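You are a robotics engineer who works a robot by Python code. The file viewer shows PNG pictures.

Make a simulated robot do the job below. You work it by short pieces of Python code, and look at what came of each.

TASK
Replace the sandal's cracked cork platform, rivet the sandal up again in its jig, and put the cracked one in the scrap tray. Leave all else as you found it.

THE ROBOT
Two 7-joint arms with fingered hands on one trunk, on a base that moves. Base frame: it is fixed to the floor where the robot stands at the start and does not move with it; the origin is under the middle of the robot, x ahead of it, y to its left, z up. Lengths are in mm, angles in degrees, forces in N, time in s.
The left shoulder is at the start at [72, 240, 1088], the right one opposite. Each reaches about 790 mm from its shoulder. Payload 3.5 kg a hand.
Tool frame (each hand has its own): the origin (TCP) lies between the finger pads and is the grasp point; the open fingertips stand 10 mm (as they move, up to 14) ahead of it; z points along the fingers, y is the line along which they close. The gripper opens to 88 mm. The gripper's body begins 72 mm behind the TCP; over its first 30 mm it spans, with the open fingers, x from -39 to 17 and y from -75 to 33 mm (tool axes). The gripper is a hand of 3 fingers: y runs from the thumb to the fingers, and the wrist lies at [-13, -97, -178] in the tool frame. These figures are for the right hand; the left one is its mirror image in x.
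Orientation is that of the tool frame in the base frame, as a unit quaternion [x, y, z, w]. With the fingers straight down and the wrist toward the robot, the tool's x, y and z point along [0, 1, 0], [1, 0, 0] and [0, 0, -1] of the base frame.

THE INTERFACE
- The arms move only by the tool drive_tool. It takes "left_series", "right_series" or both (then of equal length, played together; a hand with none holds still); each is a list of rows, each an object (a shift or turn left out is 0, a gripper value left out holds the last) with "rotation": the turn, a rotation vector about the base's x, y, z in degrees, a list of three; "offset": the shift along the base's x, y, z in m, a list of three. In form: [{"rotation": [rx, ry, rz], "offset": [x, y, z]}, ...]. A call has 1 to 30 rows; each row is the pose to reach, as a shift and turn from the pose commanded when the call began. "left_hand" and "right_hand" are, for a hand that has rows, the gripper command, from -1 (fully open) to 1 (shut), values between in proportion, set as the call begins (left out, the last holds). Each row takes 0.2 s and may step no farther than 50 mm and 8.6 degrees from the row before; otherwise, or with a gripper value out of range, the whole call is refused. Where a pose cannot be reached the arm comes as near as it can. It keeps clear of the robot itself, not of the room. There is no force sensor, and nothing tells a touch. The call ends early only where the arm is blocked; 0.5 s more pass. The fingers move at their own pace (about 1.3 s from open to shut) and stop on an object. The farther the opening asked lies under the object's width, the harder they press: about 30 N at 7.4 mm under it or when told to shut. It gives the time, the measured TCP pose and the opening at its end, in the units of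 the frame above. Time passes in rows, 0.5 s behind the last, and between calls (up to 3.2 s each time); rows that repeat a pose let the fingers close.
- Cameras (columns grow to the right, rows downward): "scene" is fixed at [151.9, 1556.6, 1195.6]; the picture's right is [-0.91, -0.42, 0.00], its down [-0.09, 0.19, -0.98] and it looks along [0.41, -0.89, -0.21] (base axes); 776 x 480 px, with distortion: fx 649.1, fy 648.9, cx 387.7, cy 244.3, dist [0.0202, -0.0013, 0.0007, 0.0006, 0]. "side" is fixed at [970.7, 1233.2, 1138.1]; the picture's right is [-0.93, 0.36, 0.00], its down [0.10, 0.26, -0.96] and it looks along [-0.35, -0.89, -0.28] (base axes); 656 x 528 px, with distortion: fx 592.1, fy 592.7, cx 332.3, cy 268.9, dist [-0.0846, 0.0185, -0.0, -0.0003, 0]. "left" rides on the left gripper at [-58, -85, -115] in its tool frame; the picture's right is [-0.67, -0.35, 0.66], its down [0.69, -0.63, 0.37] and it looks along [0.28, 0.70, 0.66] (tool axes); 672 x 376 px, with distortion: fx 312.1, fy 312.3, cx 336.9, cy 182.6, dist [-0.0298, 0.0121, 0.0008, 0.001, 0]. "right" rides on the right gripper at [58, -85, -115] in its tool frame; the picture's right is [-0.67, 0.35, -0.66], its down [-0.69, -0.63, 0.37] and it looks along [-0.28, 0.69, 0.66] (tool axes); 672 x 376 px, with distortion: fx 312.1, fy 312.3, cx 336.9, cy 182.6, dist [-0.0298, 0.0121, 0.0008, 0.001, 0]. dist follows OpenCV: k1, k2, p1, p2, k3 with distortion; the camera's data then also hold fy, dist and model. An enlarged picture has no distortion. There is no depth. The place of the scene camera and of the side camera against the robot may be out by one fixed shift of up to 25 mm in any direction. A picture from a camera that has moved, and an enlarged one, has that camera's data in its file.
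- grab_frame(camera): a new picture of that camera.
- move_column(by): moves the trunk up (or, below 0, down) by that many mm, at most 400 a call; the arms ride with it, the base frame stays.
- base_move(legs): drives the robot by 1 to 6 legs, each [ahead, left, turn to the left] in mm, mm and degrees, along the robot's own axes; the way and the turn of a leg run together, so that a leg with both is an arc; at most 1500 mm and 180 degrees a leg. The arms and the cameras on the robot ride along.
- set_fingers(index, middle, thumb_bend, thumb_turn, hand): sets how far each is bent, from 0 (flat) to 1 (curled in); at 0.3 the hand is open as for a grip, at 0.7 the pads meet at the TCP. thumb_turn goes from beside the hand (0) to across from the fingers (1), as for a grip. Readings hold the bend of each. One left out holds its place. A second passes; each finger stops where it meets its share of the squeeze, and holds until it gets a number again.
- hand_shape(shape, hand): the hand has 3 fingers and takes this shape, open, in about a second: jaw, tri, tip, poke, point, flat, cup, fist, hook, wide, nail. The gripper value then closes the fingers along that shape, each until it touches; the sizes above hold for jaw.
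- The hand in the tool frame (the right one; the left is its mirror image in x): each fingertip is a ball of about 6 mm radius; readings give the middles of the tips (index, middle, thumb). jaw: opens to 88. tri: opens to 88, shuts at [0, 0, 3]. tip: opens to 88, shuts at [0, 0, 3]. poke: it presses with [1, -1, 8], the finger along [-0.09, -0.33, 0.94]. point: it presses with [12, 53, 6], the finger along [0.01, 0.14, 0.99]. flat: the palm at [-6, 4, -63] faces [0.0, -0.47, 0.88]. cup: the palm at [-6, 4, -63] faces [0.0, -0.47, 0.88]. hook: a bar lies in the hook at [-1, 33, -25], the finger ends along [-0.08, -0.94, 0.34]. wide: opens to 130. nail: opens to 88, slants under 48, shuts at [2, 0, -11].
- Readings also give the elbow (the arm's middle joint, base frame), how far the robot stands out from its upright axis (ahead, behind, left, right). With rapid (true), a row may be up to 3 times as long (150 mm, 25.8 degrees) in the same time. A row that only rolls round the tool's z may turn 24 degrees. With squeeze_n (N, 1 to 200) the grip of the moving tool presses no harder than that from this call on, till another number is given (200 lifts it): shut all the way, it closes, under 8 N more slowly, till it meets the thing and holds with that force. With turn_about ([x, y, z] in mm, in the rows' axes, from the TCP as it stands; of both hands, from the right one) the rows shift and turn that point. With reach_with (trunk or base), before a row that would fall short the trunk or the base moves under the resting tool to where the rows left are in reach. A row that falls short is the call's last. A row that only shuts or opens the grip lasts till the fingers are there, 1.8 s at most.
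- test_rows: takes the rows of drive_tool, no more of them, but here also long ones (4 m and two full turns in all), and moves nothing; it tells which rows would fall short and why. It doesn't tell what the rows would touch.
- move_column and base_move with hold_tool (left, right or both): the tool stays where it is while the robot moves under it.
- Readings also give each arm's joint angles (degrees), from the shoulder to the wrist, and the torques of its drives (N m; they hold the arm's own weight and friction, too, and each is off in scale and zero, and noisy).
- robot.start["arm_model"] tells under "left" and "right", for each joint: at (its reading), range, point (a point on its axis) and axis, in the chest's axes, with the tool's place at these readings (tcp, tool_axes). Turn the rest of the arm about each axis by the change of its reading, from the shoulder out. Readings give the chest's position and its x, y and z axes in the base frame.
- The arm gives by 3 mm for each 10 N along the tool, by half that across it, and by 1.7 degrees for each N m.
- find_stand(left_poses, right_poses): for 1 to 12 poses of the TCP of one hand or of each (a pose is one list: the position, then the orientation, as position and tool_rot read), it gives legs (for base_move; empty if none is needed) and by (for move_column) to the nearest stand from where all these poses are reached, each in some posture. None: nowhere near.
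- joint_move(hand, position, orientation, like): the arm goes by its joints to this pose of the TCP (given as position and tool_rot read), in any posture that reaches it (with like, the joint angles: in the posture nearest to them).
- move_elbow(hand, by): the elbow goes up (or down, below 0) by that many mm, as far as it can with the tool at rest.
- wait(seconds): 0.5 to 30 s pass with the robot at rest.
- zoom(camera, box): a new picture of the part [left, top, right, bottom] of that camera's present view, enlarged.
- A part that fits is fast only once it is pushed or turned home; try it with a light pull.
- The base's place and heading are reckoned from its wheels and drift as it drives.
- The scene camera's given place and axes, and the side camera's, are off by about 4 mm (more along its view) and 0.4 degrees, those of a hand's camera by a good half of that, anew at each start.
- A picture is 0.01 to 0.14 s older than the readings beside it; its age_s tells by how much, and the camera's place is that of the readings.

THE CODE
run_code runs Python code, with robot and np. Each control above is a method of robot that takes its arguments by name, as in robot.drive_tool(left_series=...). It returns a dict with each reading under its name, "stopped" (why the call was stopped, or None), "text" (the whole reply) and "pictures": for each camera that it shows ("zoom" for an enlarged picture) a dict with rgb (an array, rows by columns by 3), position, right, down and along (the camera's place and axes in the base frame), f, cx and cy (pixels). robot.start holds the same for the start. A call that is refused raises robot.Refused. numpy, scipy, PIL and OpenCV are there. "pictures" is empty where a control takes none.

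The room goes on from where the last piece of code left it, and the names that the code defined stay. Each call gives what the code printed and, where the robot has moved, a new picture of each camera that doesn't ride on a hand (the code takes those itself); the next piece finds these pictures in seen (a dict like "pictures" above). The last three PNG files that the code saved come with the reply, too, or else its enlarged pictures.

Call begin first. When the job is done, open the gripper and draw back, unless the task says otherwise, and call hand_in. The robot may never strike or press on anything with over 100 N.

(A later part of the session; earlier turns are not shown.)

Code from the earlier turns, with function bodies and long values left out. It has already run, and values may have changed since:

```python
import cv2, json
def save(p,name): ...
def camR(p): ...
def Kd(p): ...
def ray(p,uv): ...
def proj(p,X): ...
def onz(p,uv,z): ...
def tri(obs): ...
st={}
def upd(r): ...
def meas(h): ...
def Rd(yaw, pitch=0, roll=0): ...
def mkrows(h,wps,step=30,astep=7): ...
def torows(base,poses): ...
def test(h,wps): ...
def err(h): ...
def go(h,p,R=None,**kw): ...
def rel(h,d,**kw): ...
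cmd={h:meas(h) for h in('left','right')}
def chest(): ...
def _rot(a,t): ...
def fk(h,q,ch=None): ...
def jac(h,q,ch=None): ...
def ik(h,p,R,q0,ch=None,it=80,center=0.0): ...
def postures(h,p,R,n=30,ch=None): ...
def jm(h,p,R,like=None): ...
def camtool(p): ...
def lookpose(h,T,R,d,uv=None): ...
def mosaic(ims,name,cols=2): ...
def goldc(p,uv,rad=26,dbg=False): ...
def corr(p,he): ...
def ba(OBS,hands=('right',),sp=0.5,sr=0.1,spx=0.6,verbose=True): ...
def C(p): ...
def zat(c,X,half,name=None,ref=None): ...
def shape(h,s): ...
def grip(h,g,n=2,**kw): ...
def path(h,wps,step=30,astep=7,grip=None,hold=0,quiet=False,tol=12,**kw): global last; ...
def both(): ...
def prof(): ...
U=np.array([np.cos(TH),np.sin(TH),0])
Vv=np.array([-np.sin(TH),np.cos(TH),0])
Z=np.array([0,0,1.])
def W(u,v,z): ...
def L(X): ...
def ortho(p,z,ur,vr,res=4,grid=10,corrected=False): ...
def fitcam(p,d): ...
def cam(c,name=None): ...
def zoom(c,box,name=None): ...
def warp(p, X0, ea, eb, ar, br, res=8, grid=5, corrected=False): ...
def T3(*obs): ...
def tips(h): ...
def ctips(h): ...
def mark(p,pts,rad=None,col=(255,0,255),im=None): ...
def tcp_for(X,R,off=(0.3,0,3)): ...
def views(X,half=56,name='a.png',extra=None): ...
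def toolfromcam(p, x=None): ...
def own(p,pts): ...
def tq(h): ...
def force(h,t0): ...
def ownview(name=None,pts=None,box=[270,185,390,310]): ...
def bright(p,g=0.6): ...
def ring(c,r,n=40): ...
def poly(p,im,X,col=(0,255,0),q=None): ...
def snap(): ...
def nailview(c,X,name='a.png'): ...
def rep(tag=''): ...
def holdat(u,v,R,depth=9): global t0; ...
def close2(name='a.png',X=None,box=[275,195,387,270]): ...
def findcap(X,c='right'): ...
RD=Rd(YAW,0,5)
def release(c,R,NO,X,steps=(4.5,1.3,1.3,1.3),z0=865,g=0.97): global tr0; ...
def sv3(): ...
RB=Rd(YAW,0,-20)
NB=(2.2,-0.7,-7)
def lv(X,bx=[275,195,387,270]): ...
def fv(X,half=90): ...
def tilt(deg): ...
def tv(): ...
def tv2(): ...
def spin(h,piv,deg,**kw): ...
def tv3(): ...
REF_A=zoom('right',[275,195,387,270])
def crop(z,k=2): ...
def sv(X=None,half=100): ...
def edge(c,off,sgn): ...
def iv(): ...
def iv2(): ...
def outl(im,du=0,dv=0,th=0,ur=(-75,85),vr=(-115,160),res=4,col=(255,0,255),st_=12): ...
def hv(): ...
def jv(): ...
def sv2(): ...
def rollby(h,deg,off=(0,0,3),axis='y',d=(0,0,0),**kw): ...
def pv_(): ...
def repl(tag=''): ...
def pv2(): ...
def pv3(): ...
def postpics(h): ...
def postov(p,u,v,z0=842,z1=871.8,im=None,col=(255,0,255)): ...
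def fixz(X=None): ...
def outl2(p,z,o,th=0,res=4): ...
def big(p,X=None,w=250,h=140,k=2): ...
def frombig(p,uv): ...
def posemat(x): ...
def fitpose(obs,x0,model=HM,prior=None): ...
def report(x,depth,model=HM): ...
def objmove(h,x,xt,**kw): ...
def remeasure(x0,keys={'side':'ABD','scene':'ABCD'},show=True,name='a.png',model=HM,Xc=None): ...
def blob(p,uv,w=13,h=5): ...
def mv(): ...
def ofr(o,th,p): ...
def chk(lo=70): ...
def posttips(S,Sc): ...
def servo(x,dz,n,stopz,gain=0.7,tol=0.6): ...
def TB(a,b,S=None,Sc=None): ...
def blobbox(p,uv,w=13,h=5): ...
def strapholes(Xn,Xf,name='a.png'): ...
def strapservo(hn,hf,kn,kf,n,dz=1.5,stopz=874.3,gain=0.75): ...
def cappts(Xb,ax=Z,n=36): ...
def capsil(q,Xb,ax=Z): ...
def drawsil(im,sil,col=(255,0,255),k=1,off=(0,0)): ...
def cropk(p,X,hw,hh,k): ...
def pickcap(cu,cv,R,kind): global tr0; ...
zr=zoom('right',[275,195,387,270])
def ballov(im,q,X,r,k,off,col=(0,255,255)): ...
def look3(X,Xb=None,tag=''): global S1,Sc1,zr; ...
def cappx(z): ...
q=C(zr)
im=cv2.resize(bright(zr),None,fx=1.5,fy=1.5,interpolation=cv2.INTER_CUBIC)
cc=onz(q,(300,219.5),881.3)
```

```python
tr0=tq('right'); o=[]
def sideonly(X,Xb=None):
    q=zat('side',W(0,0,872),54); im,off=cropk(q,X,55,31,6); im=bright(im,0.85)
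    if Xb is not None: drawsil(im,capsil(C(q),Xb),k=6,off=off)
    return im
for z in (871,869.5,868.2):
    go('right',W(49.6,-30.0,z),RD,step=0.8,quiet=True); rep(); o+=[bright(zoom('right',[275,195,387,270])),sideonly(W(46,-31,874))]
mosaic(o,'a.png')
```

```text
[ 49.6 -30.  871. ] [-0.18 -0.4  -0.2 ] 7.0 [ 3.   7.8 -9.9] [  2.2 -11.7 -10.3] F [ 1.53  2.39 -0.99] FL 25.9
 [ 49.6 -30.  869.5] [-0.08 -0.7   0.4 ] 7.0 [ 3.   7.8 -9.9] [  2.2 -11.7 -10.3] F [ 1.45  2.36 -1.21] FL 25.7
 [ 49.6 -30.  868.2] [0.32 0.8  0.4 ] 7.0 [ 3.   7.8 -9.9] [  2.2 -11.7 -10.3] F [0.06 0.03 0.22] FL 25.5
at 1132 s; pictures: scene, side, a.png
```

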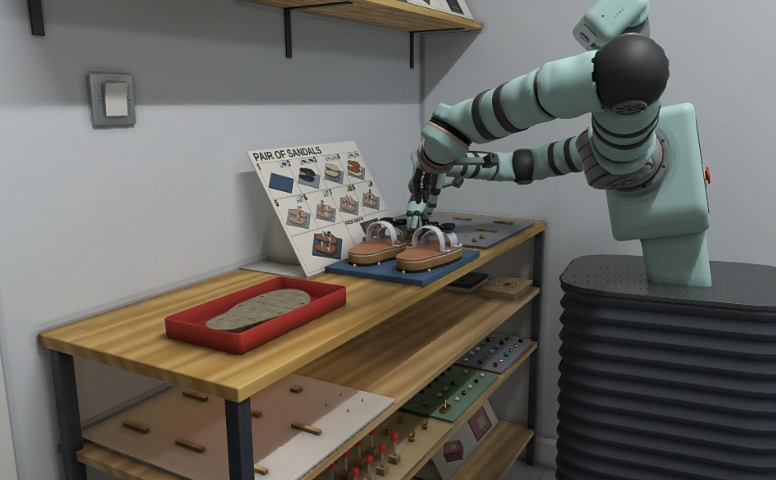

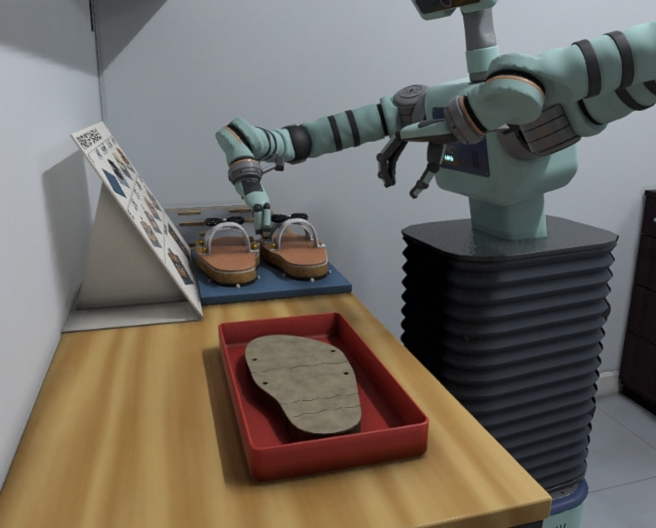

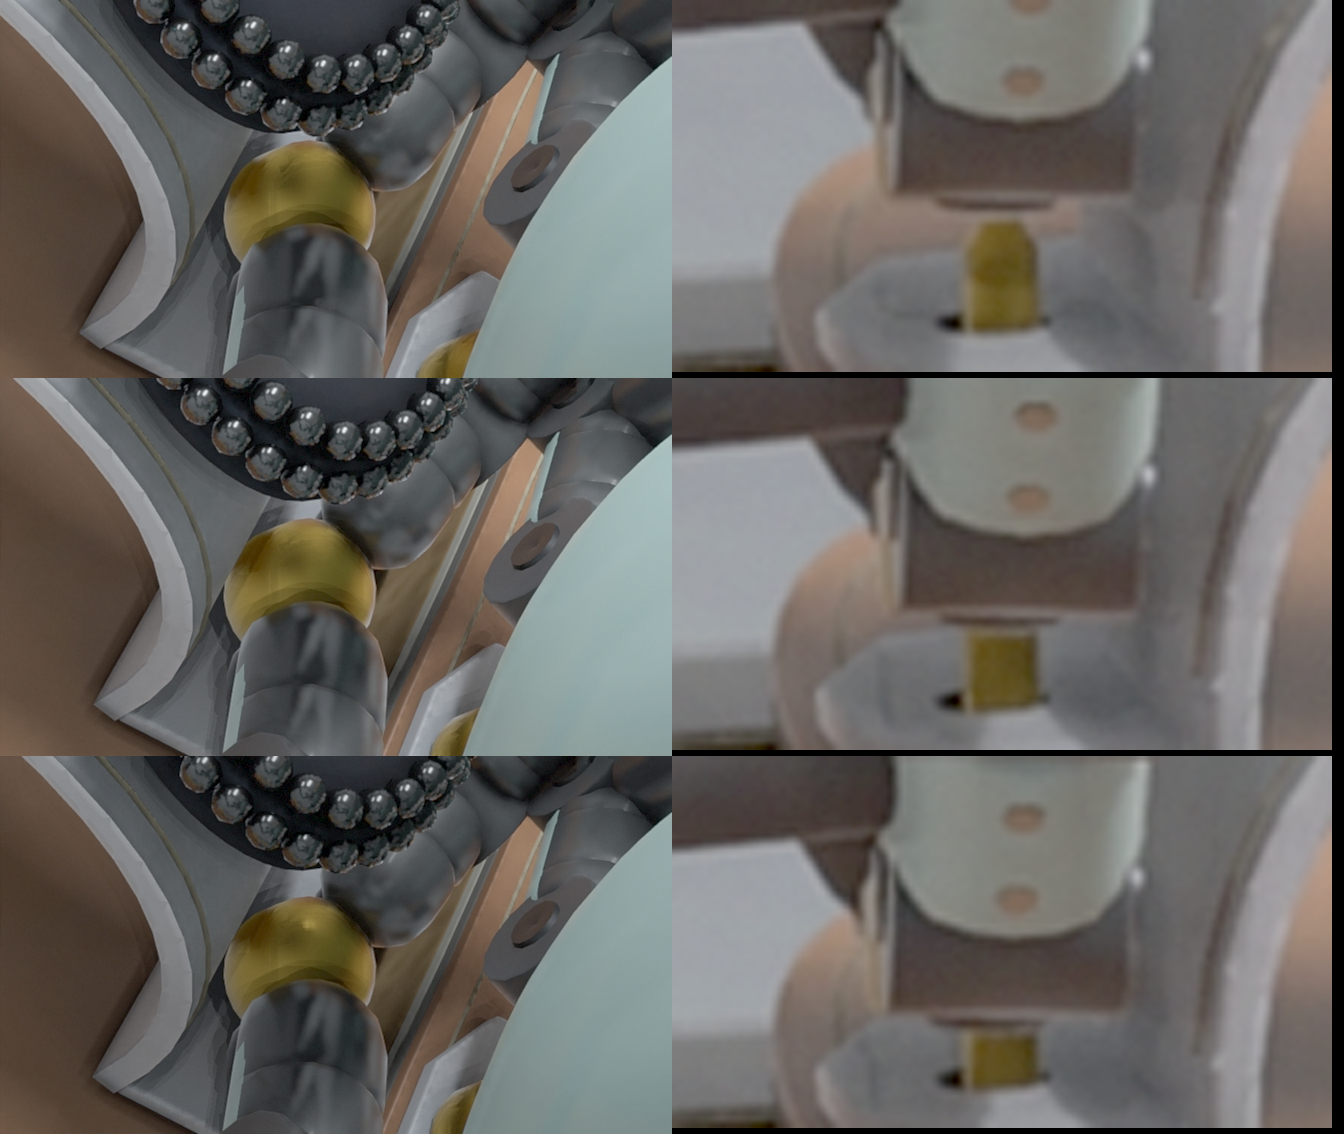

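```python
o=[]
for z in (866.9,865.6,864.3):
    go('right',W(49.5,-30.0,z),RD,step=0.7,quiet=True); rep(); o+=[bright(zoom('right',[275,195,387,270])),sideonly(W(46,-31,874))]
mosaic(o,'a.png')
```

```text
[ 49.5 -30.  866.9] [ 0.62  0.99 -0.1 ] 7.0 [ 3.   7.8 -9.9] [  2.2 -11.7 -10.3] F [ 0.01 -0.5   0.65] FL 26.2
 [ 49.5 -30.  865.6] [0.42 0.49 1.6 ] 7.2 [  2.7   8.9 -10.1] [  2.2 -11.7 -10.3] F [0.3  0.96 1.45] FL 27.6
 [ 49.5 -30.  864.3] [0.02 0.39 0.8 ] 7.5 [  2.7   8.9 -10.1] [  1.9 -11.7 -11.8] F [2.28 2.6  1.38] FL 25.7
at 1134 s; pictures: scene, side, a.png
```

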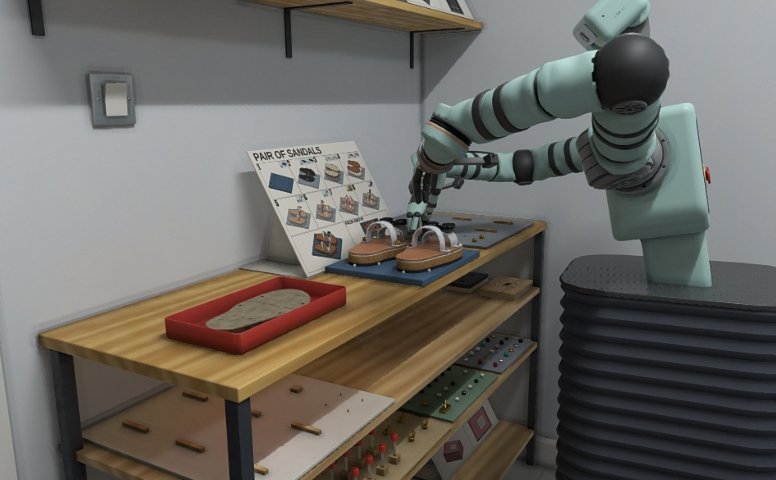

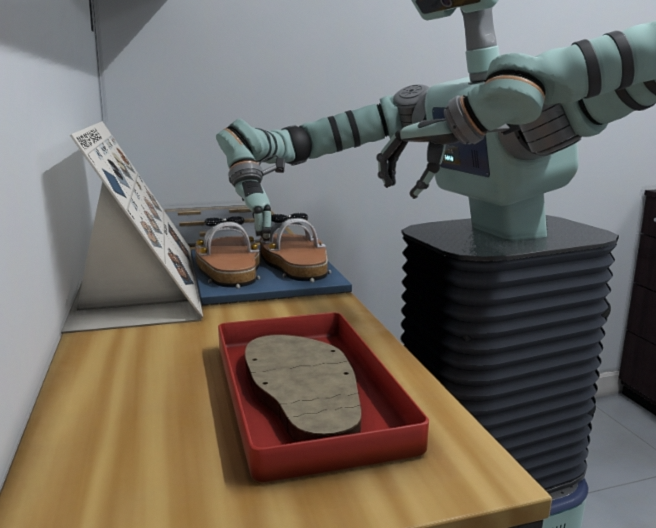

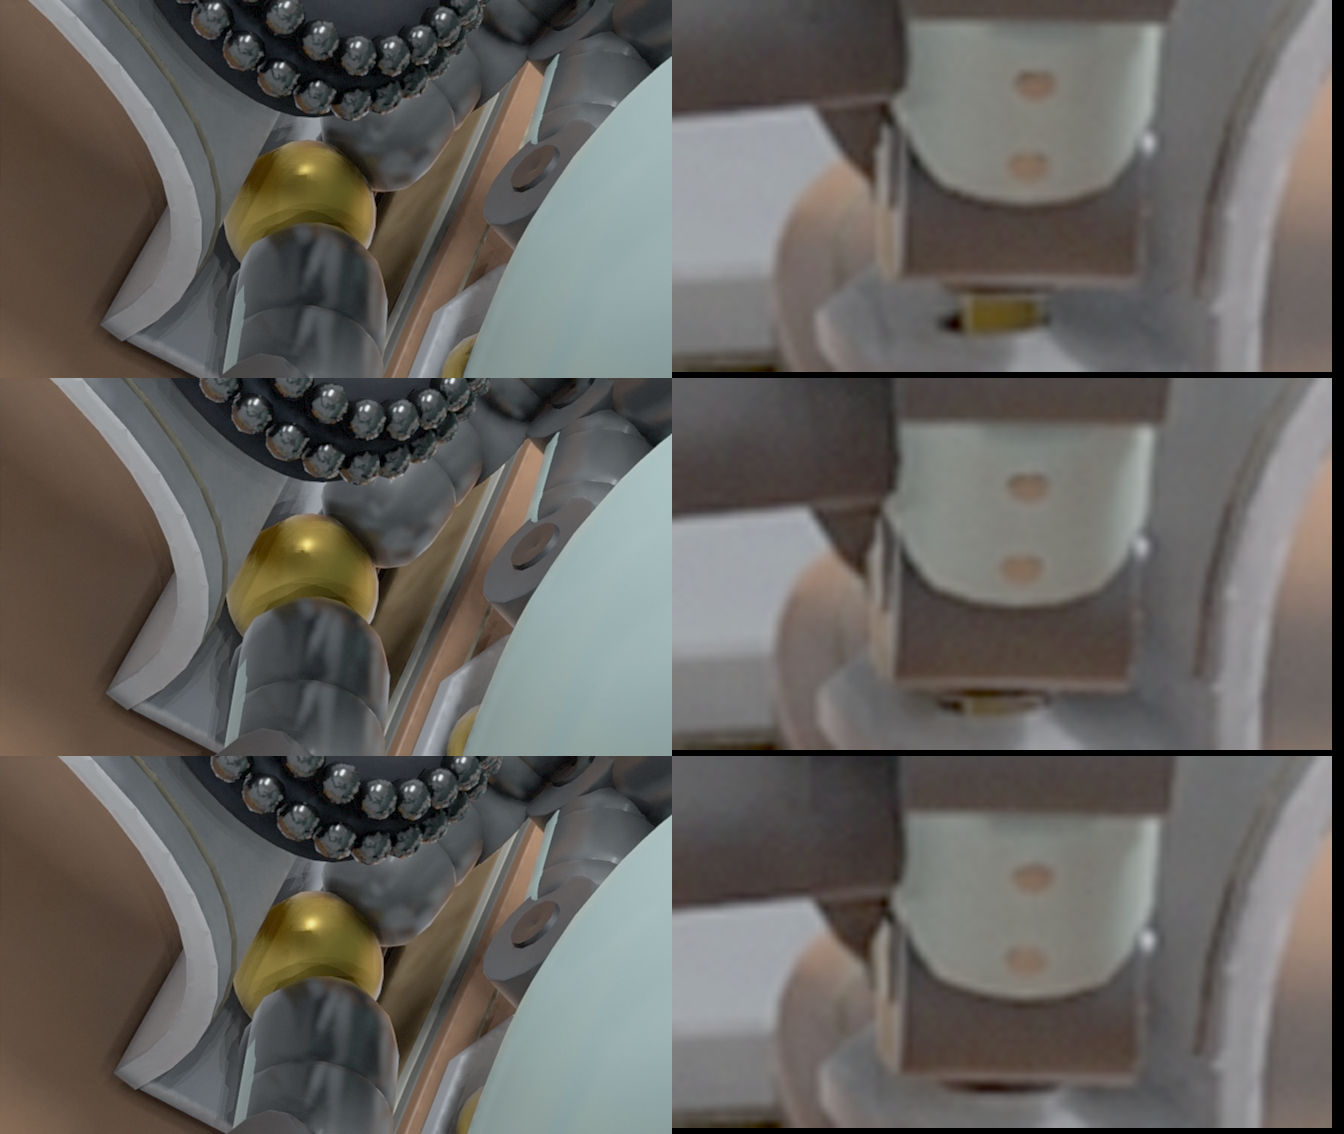

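```python
o=[]
for z in (863.1,862.0):
    go('right',W(49.3,-30.0,z),RD,step=0.6,quiet=True); rep(); o+=[bright(zoom('right',[275,195,387,270])),sideonly(W(46,-31,874),W(46,-31,867.6))]
mosaic(o,'a.png')
```

```text
[ 49.3 -30.  863.1] [0.52 0.48 1.5 ] 7.8 [  2.7   7.7 -10.4] [  1.9 -11.7 -11.8] F [2.54 4.01 1.87] FL 26.8
 [ 49.3 -30.  862. ] [-1.18  0.78  2.6 ] 8.0 [  2.9   9.3 -10.4] [  1.9 -11.7 -11.8] F [2.54 3.62 3.84] FL 27.2
at 1135 s; pictures: scene, side, a.png
```

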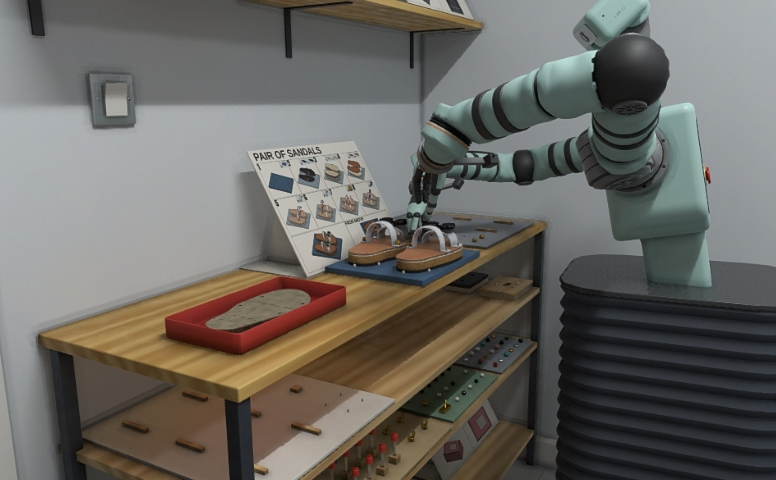

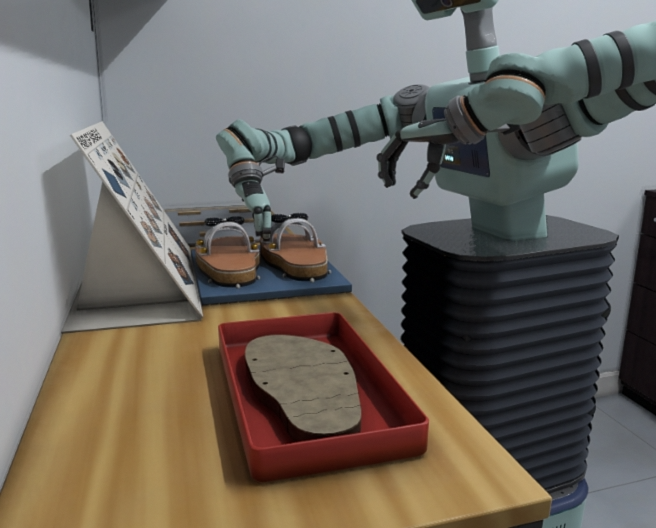

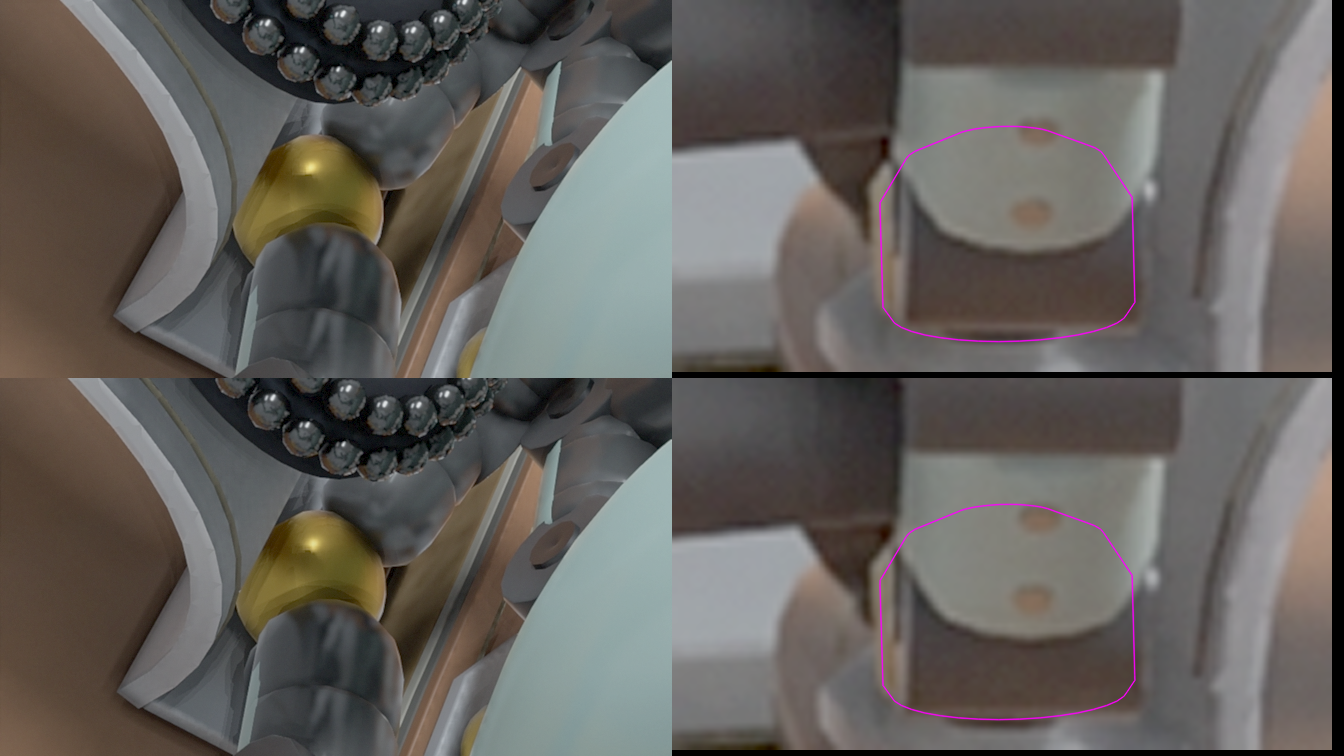

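```python
grip('right',0.66,n=3,squeeze_n=5); rep()
o=[bright(zoom('right',[275,195,387,270]))]
go('right',W(50,-30.2,872),RD,step=2,quiet=True); rep(); o.append(bright(zoom('right',[275,195,387,270])))
go('right',W(54,-30.2,900),RD,step=6,quiet=True); rep()
look3(W(46,-31,875),W(46,-31,867.6))
mosaic(o+[bright(zr)],'a.png')
```

```text
right grip 0.66 w 14.5 [[2.9, 12.5, -10.6], [-6.8, -1.6, -46.9], [1.0, -13.7, -12.2]] [0.73, 0.99, 0.5, 1.0]
 [ 49.3 -30.  862. ] [0.92 0.68 0.8 ] 14.5 [  2.9  12.5 -10.6] [  1.  -13.7 -12.2] F [ 0.21 -0.02  0.54] FL 26.5
 [ 50.  -30.2 872. ] [-0.96  1.14  0.6 ] 16.2 [ 2.6 13.9 -9.7] [  2.2 -13.7 -11.2] F [ 1.06  1.92 -1.02] FL 25.6
 [ 54.  -30.2 900. ] [ 1.06 -0.08  1.7 ] 16.2 [ 2.6 13.9 -9.7] [  2.2 -13.7 -11.2] F [-0.62 -0.11 -0.24] FL 26.1
at 1139 s; pictures: scene, side, b.png, a.png
```

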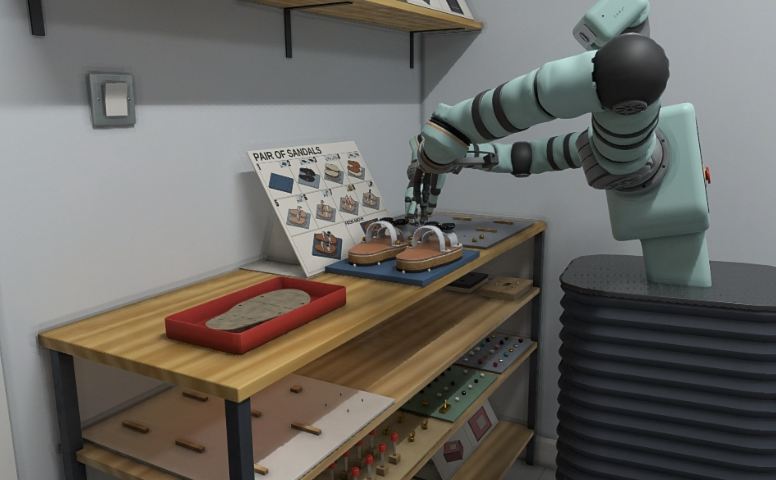

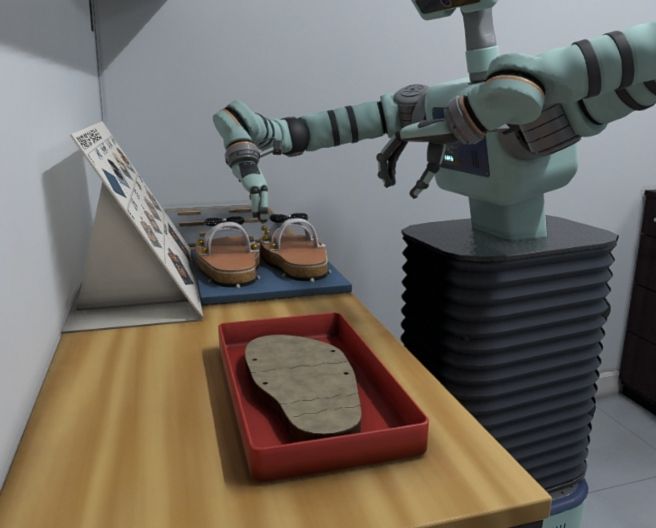

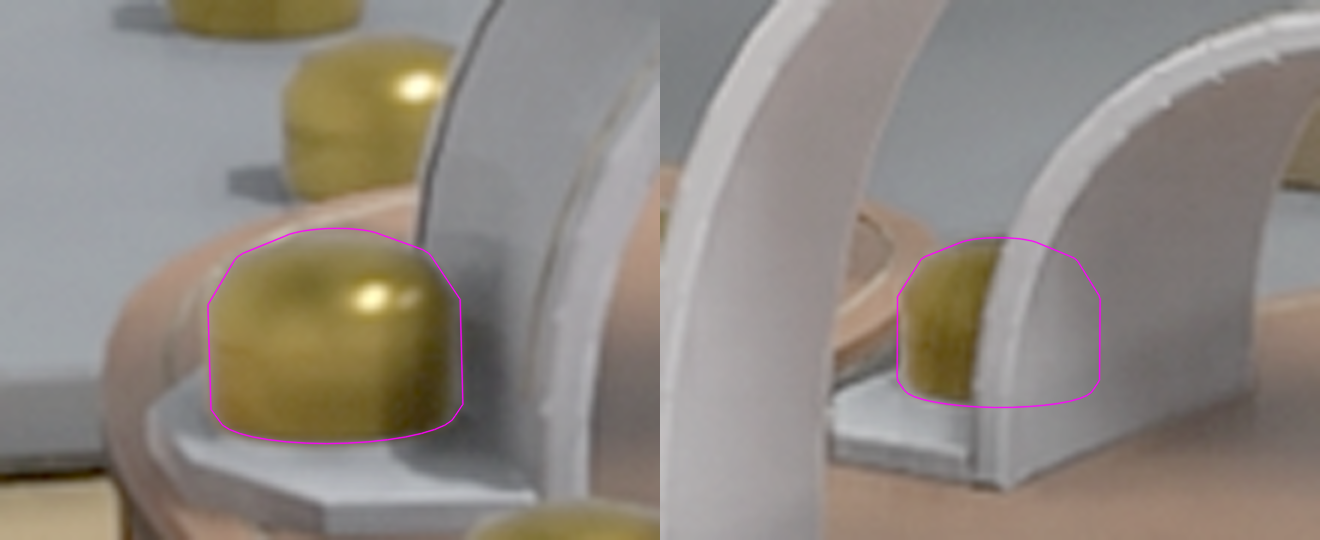

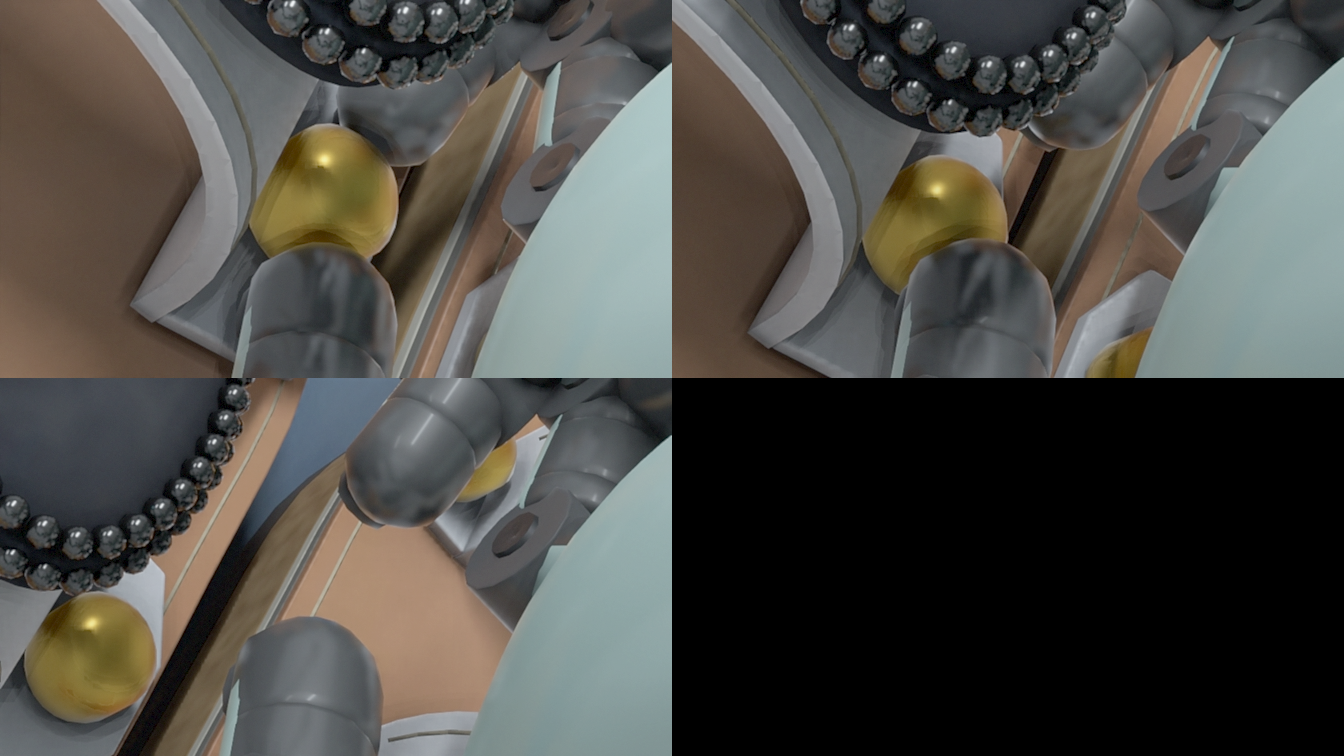

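```python
go('right',W(54,-30.2,940),RD,step=12,quiet=True)
grip('right',0.6,n=2)
go('right',W(30,-250,940),RD,step=35,quiet=True)
go('right',tcp_for(W(16,-251.5,890),RB,NB),RB,step=20,astep=5,quiet=True)
go('right',tcp_for(W(16,-251.5,856),RB,NB),RB,step=10,quiet=True)
c,rr,a=findcap(W(6.4,-251.2,832.3)); print(c,rr, L(meas('right')[0]),L(cmd['right'][0]))
mosaic([bright(a),bright(cam('right'))],'a.png'); print(st['right_joint angles'])
```

```text
right grip 0.6 w 17.7 [[2.9, 15.7, -10.4], [-6.6, -3.5, -39.6], [1.9, -15.5, -10.6]] [0.71, 0.93, 0.5, 1.0]
[   5.71 -252.6   832.3 ] 80.6177487563924 [  20.17 -250.85  850.7 ] [  20.46 -250.8   850.17]
[41.9, 74.1, -33.8, 117.6, 103.4, -59.9, -31.3]
at 1146 s; pictures: scene, side, a.png
```

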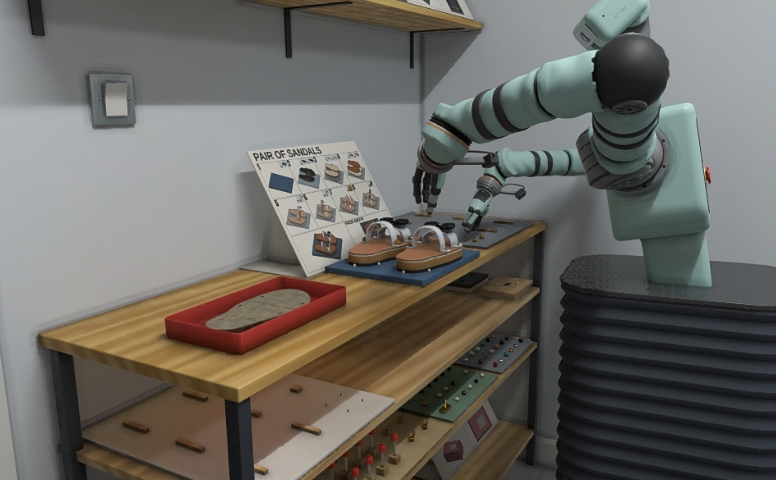

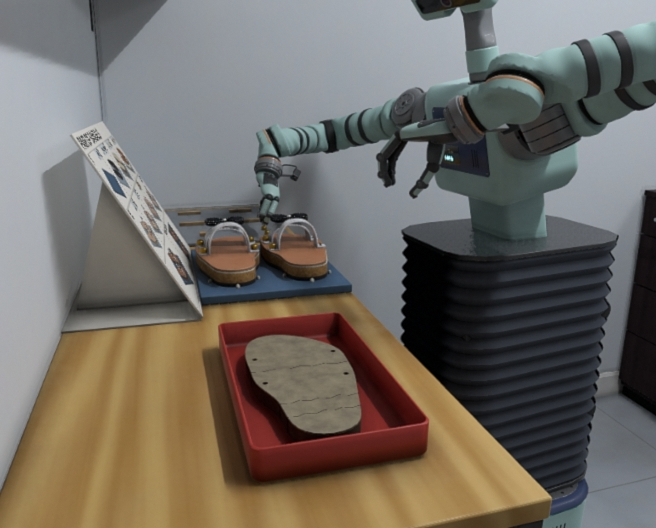

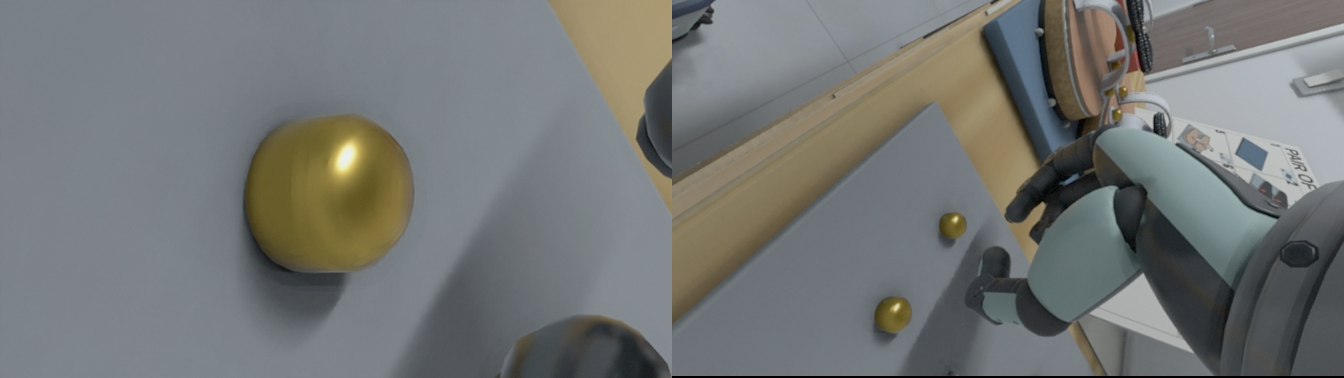

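```python
cu,cv=6.3,-252.0
go('right',tcp_for(W(cu,cv,846.5),RB,NB),RB,step=5,quiet=True); tr0=tq('right')
go('right',tcp_for(W(cu,cv,830.5),RB,NB),RB,step=2.5,quiet=True); rep('down')
z0=zoom('right',[275,195,387,270]); print(cappx(z0))
sc=zat('scene',W(cu,cv,832),64)
mosaic([bright(z0),bright(REF_A),bright(sc)],'a.png')
```

```text
down [  10.76 -251.3   824.67] [-0.59 -1.03  0.23] 17.9 [  2.2  15.2 -10.7] [  1.9 -15.5 -10.6] F [-1.04 -1.23  3.1 ] FL 27.9
(np.int64(264), np.int64(397), np.int64(146))
at 1148 s; pictures: scene, side, a.png
```

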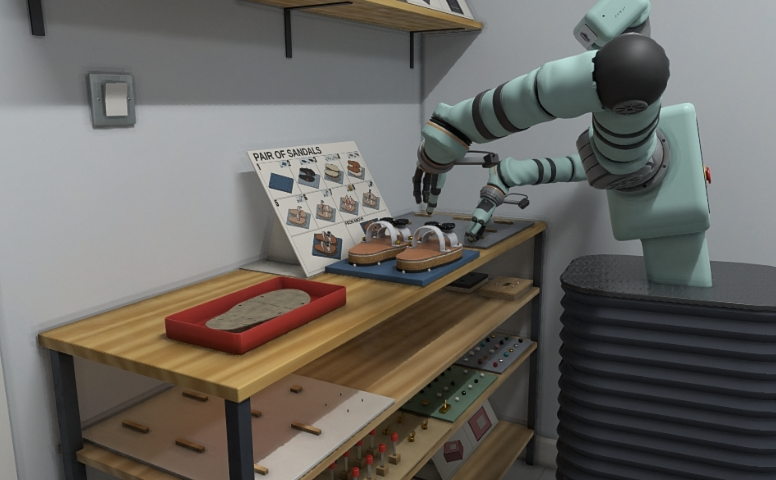

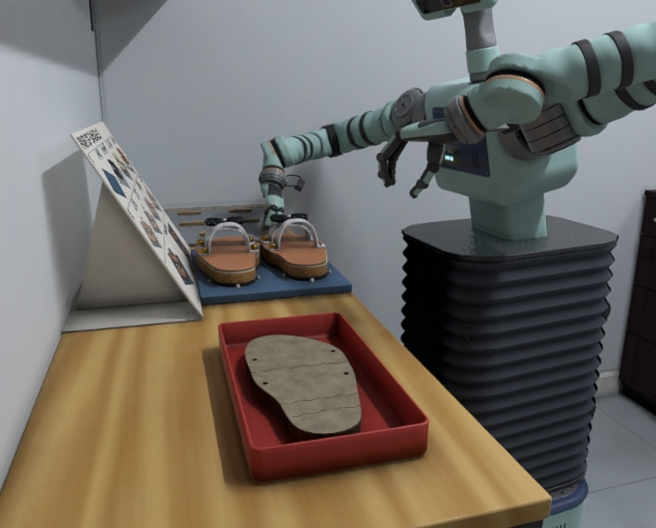

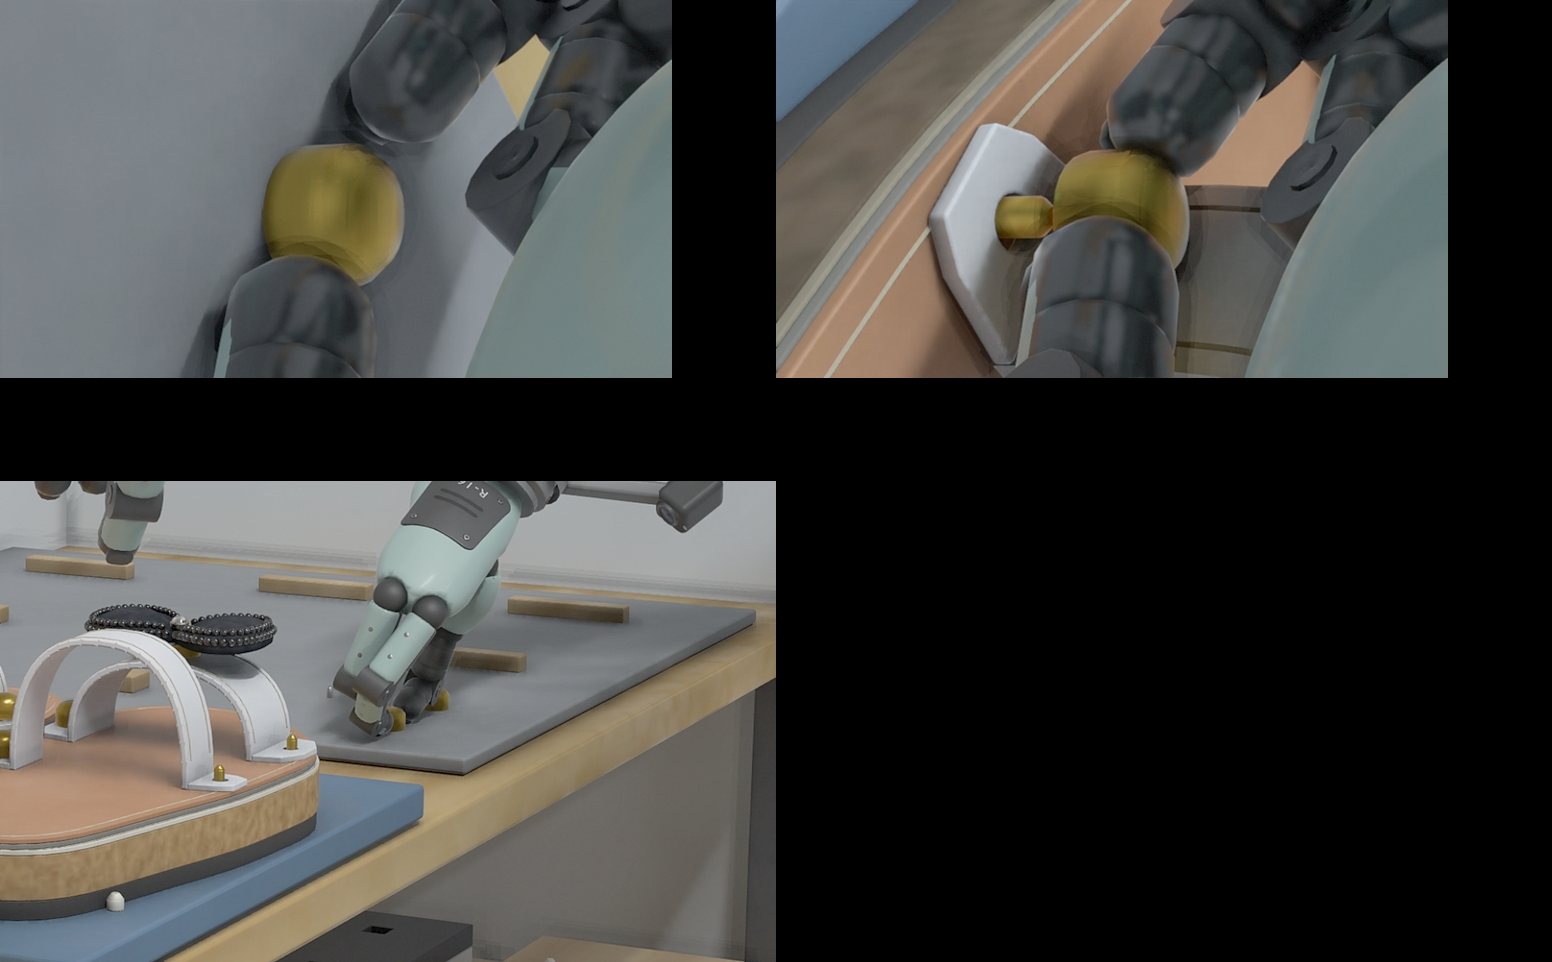

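```python
q=C(z0); p,R=meas('right')
X=onz(q,(333,214),832.0); print(L(X), R.T@(X-p))
for d in (U,Vv,Z): print(proj(q,X+d)[0]-proj(q,X)[0])
qa=C(REF_A); pa,Ra=REF_A['tool']; 
for z in (880,880.5,881): 
    X=onz(qa,(345,218),z); print(L(X),L(pa),Ra.T@(X-pa))
```

```text
[   6.65 -251.59  832.  ] [ 0.96  0.78 -7.91]
[4.38 7.25]
[ 3.87 -7.96]
[ 8.92 -0.15]
[-42.82  27.96 880.  ] [-39.91  29.85 873.9 ] [ 0.67 -1.88 -6.72]
[-43.38  27.45 880.5 ] [-39.91  29.85 873.9 ] [ 1.02 -2.39 -7.38]
[-43.94  26.93 881.  ] [-39.91  29.85 873.9 ] [ 1.38 -2.91 -8.05]
at 1148 s; pictures: none, as the robot has not moved
```

```python
cu,cv=6.6,-251.0
go('right',tcp_for(W(cu,cv,832.5),RB,NB),RB,step=1,quiet=True)
go('right',tcp_for(W(cu,cv,830.7),RB,NB),RB,step=1,quiet=True); rep('down')
o=[bright(zoom('right',[275,195,387,270]))]
grip('right',0.9,n=4,squeeze_n=3); rep('pinch'); o+=[bright(zoom('right',[275,195,387,270]))]
rel('right',[0,0,2],step=1,quiet=True); rel('right',[0,0,2],step=1,quiet=True); rep('up4')
grip('right',0.9,n=2,squeeze_n=5); o+=[bright(zoom('right',[275,195,387,270]))]
rel('right',[0,0,9],step=1.5,quiet=True); rep('up13'); o+=[bright(zoom('right',[275,195,387,270]))]
mosaic(o,'a.png')
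```

```text
down [  11.06 -250.3   824.87] [0.02 1.1  1.63] 18.3 [  1.9  14.4 -10.8] [  1.9 -15.5 -10.6] F [-0.8  -1.95  1.54] FL 25.6
right grip 0.9 w 9.1 [[3.7, 9.7, -9.3], [-6.7, -2.6, -43.9], [1.6, -11.9, -11.9]] [0.74, 0.97, 0.5, 1.0]
pinch [  11.06 -250.3   824.87] [-0.18  1.2   1.63] 9.1 [ 3.7  9.7 -9.3] [  1.6 -11.9 -11.9] F [-0.38 -0.32  0.35] FL 26.2
up4 [  11.06 -250.3   828.87] [-0.28 -0.9  -0.07] 9.0 [ 3.7  9.7 -9.3] [  1.6 -11.9 -11.9] F [-0.06 -0.1  -0.55] FL 25.9
right grip 0.9 w 8.7 [[3.7, 9.7, -9.3], [-7.4, -2.8, -45.3], [1.6, -11.9, -11.9]] [0.74, 0.97, 0.5, 1.0]
up13 [  11.06 -250.3   837.87] [-0.28  0.4   1.33] 7.6 [ 3.7  9.7 -9.3] [  2.2 -12.9 -10.5] F [-0.84 -0.49  0.14] FL 25.9
at 1155 s; pictures: scene, side, a.png
```

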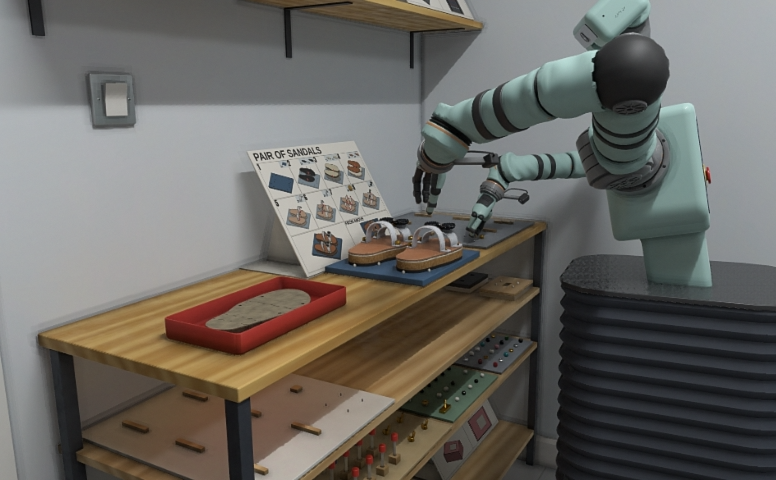

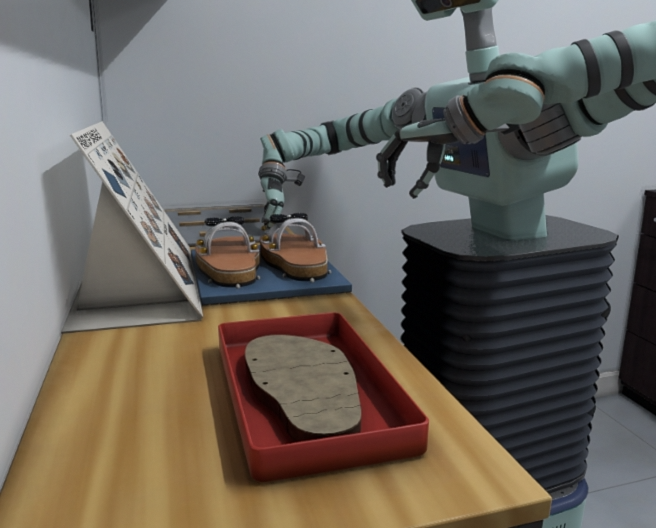

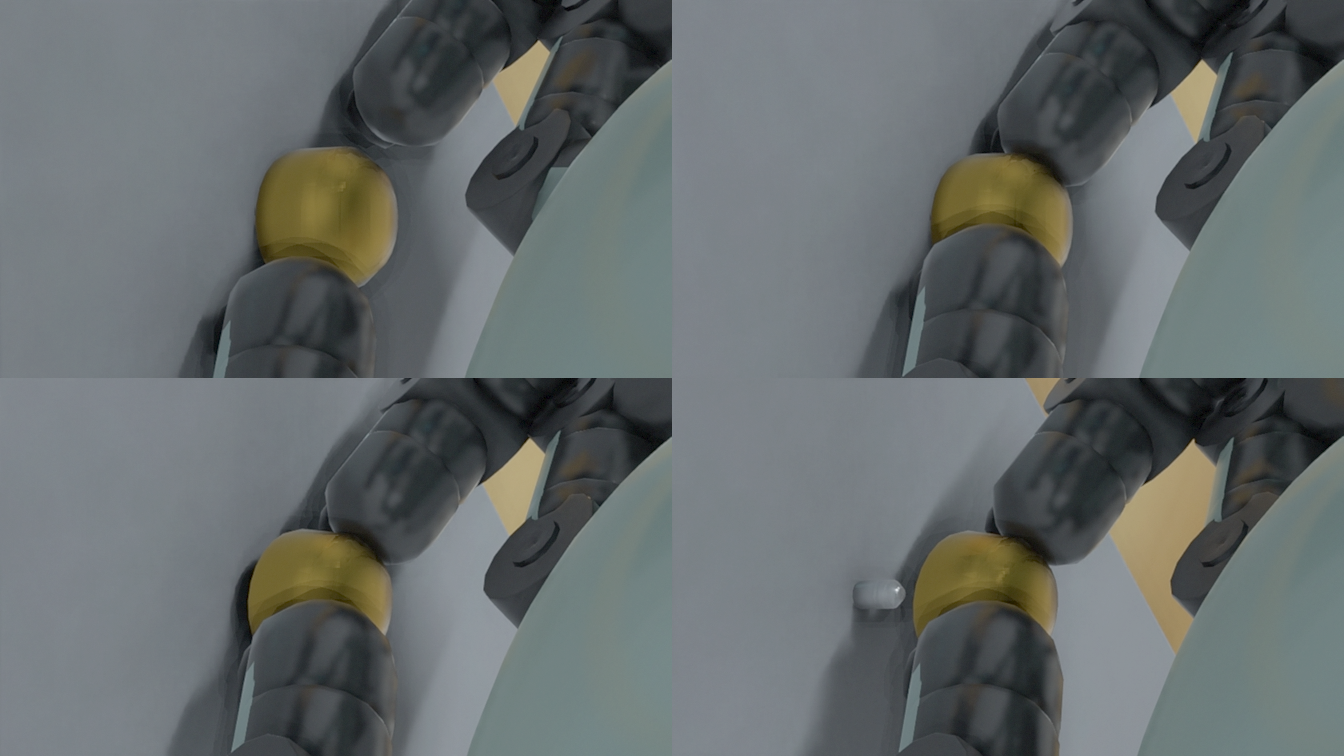

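```python
z0=zoom('right',[275,195,387,270]); print(cappx(z0))
p0=cmd['right'][0].copy()
go('right',p0+25*U+2*Z,RB,step=12,quiet=True); go('right',p0+25*U-25*Vv+2*Z,RB,step=12,quiet=True); rep()
z1=zoom('right',[275,195,387,270]); print(cappx(z1))
upd(robot.wait(seconds=5))
go('right',p0+8*Z,RB,step=12,quiet=True); rep()
z2=zoom('right',[275,195,387,270]); print(cappx(z2))
Xb=cmd['right'][0]+(-4.5*U-0.7*Vv+1.5*Z)
o=[]
for c_,hf in (('side',54),('scene',64)):
    q=zat(c_,Xb,hf); im,off=cropk(q,Xb+4*Z,55,31,6); o.append(drawsil(bright(im,0.85),capsil(C(q),Xb),k=6,off=off))
mosaic([bright(z0),bright(z2)]+o,'a.png')
```

```text
(np.int64(241), np.int64(448), np.int64(155))
 [  36.06 -275.3   839.87] [0.18 0.64 1.13] 7.4 [ 3.7  9.7 -9.3] [  2.2 -12.9 -10.5] F [-1.65 -0.48 -0.2 ] FL 27.1
(np.int64(241), np.int64(378), np.int64(158))
 [  11.06 -250.3   845.87] [-0.28  0.4   0.93] 7.4 [ 3.7  9.7 -9.3] [  2.2 -12.9 -10.5] F [-2.31 -1.97  2.08] FL 25.4
(np.int64(241), np.int64(449), np.int64(145))
at 1163 s; pictures: scene, side, a.png
```

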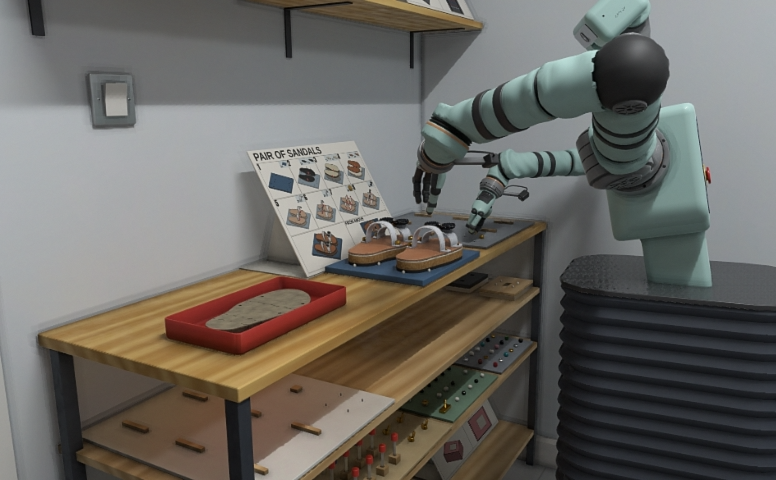

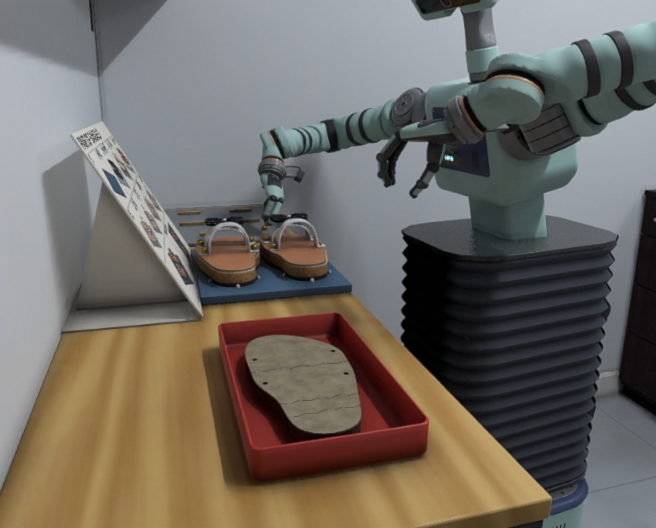

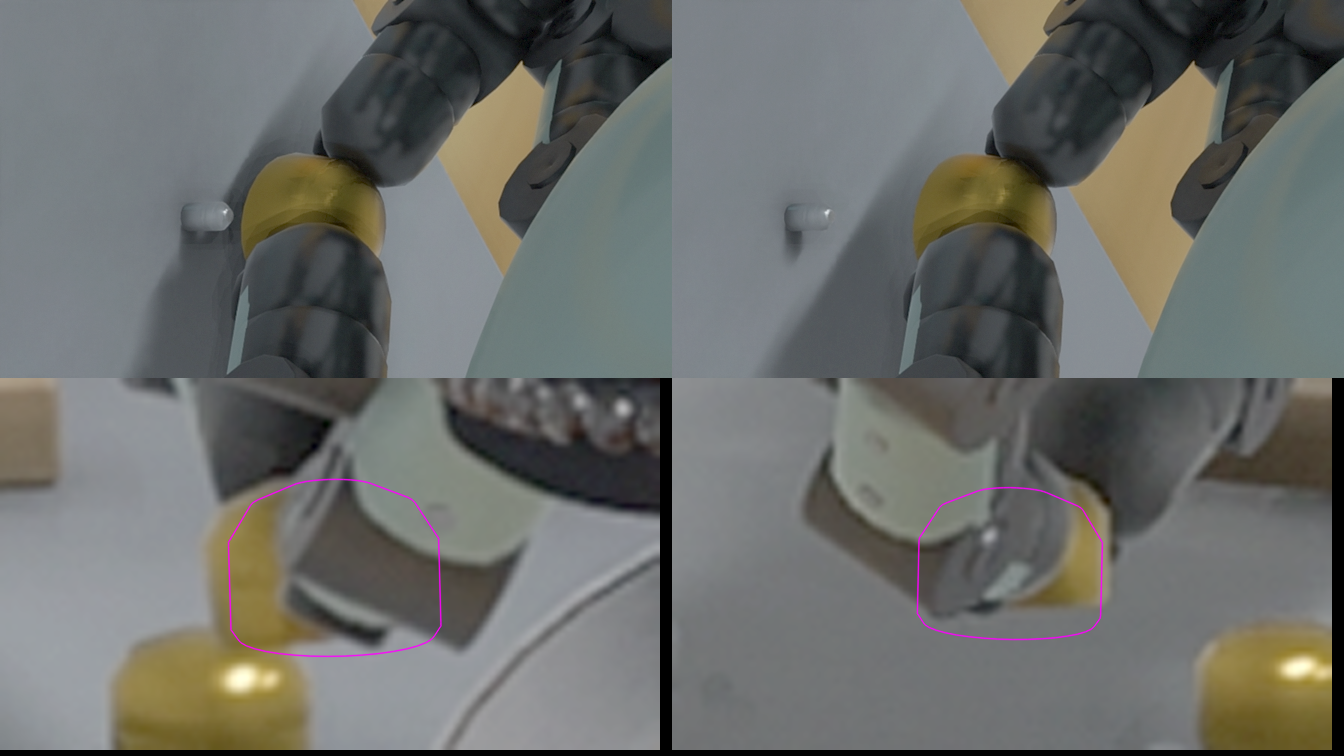

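```python
go('right',W(11,-245,925),RB,step=10,quiet=True)
go('right',W(-20,-100,925),RB,step=15,quiet=True); rep()
go('right',W(-45,-31,925),RB,step=12,quiet=True); rep()
go('right',W(-45,-31,897),RB,step=6,quiet=True); tr0=tq('right')
go('right',W(-43.5,-31,883),RB,step=3,quiet=True); rep('above B'); print(L(meas('right')[0]))
look3(W(-46,-31.6,880),W(-46.0,-31.6,885.5))
zl=zat('left',W(-46,-31.6,878),56); save(cv2.resize(bright(zl),None,fx=1.5,fy=1.5,interpolation=cv2.INTER_CUBIC),'c.png')
```

```text
[ -20. -100.  925.] [-1.9   1.84  0.4 ] 6.9 [ 3.7  9.7 -9.3] [  3.  -12.3 -11.4] F [ -5.73 -11.05   1.55] FL 24.7
 [-45. -31. 925.] [-1.01  0.6   0.1 ] 6.9 [ 3.7  9.7 -9.3] [  3.  -12.3 -11.4] F [ -4.74 -16.21   0.94] FL 27.1
above B [-43.5 -31.  883. ] [-0.9   0.14 -0.1 ] 6.9 [ 3.7  9.7 -9.3] [  3.  -12.3 -11.4] F [ 0.06 -0.74  0.7 ] FL 25.5
[-44.41 -30.95 882.9 ]
at 1172 s; pictures: scene, side, b.png, a.png, c.png
```

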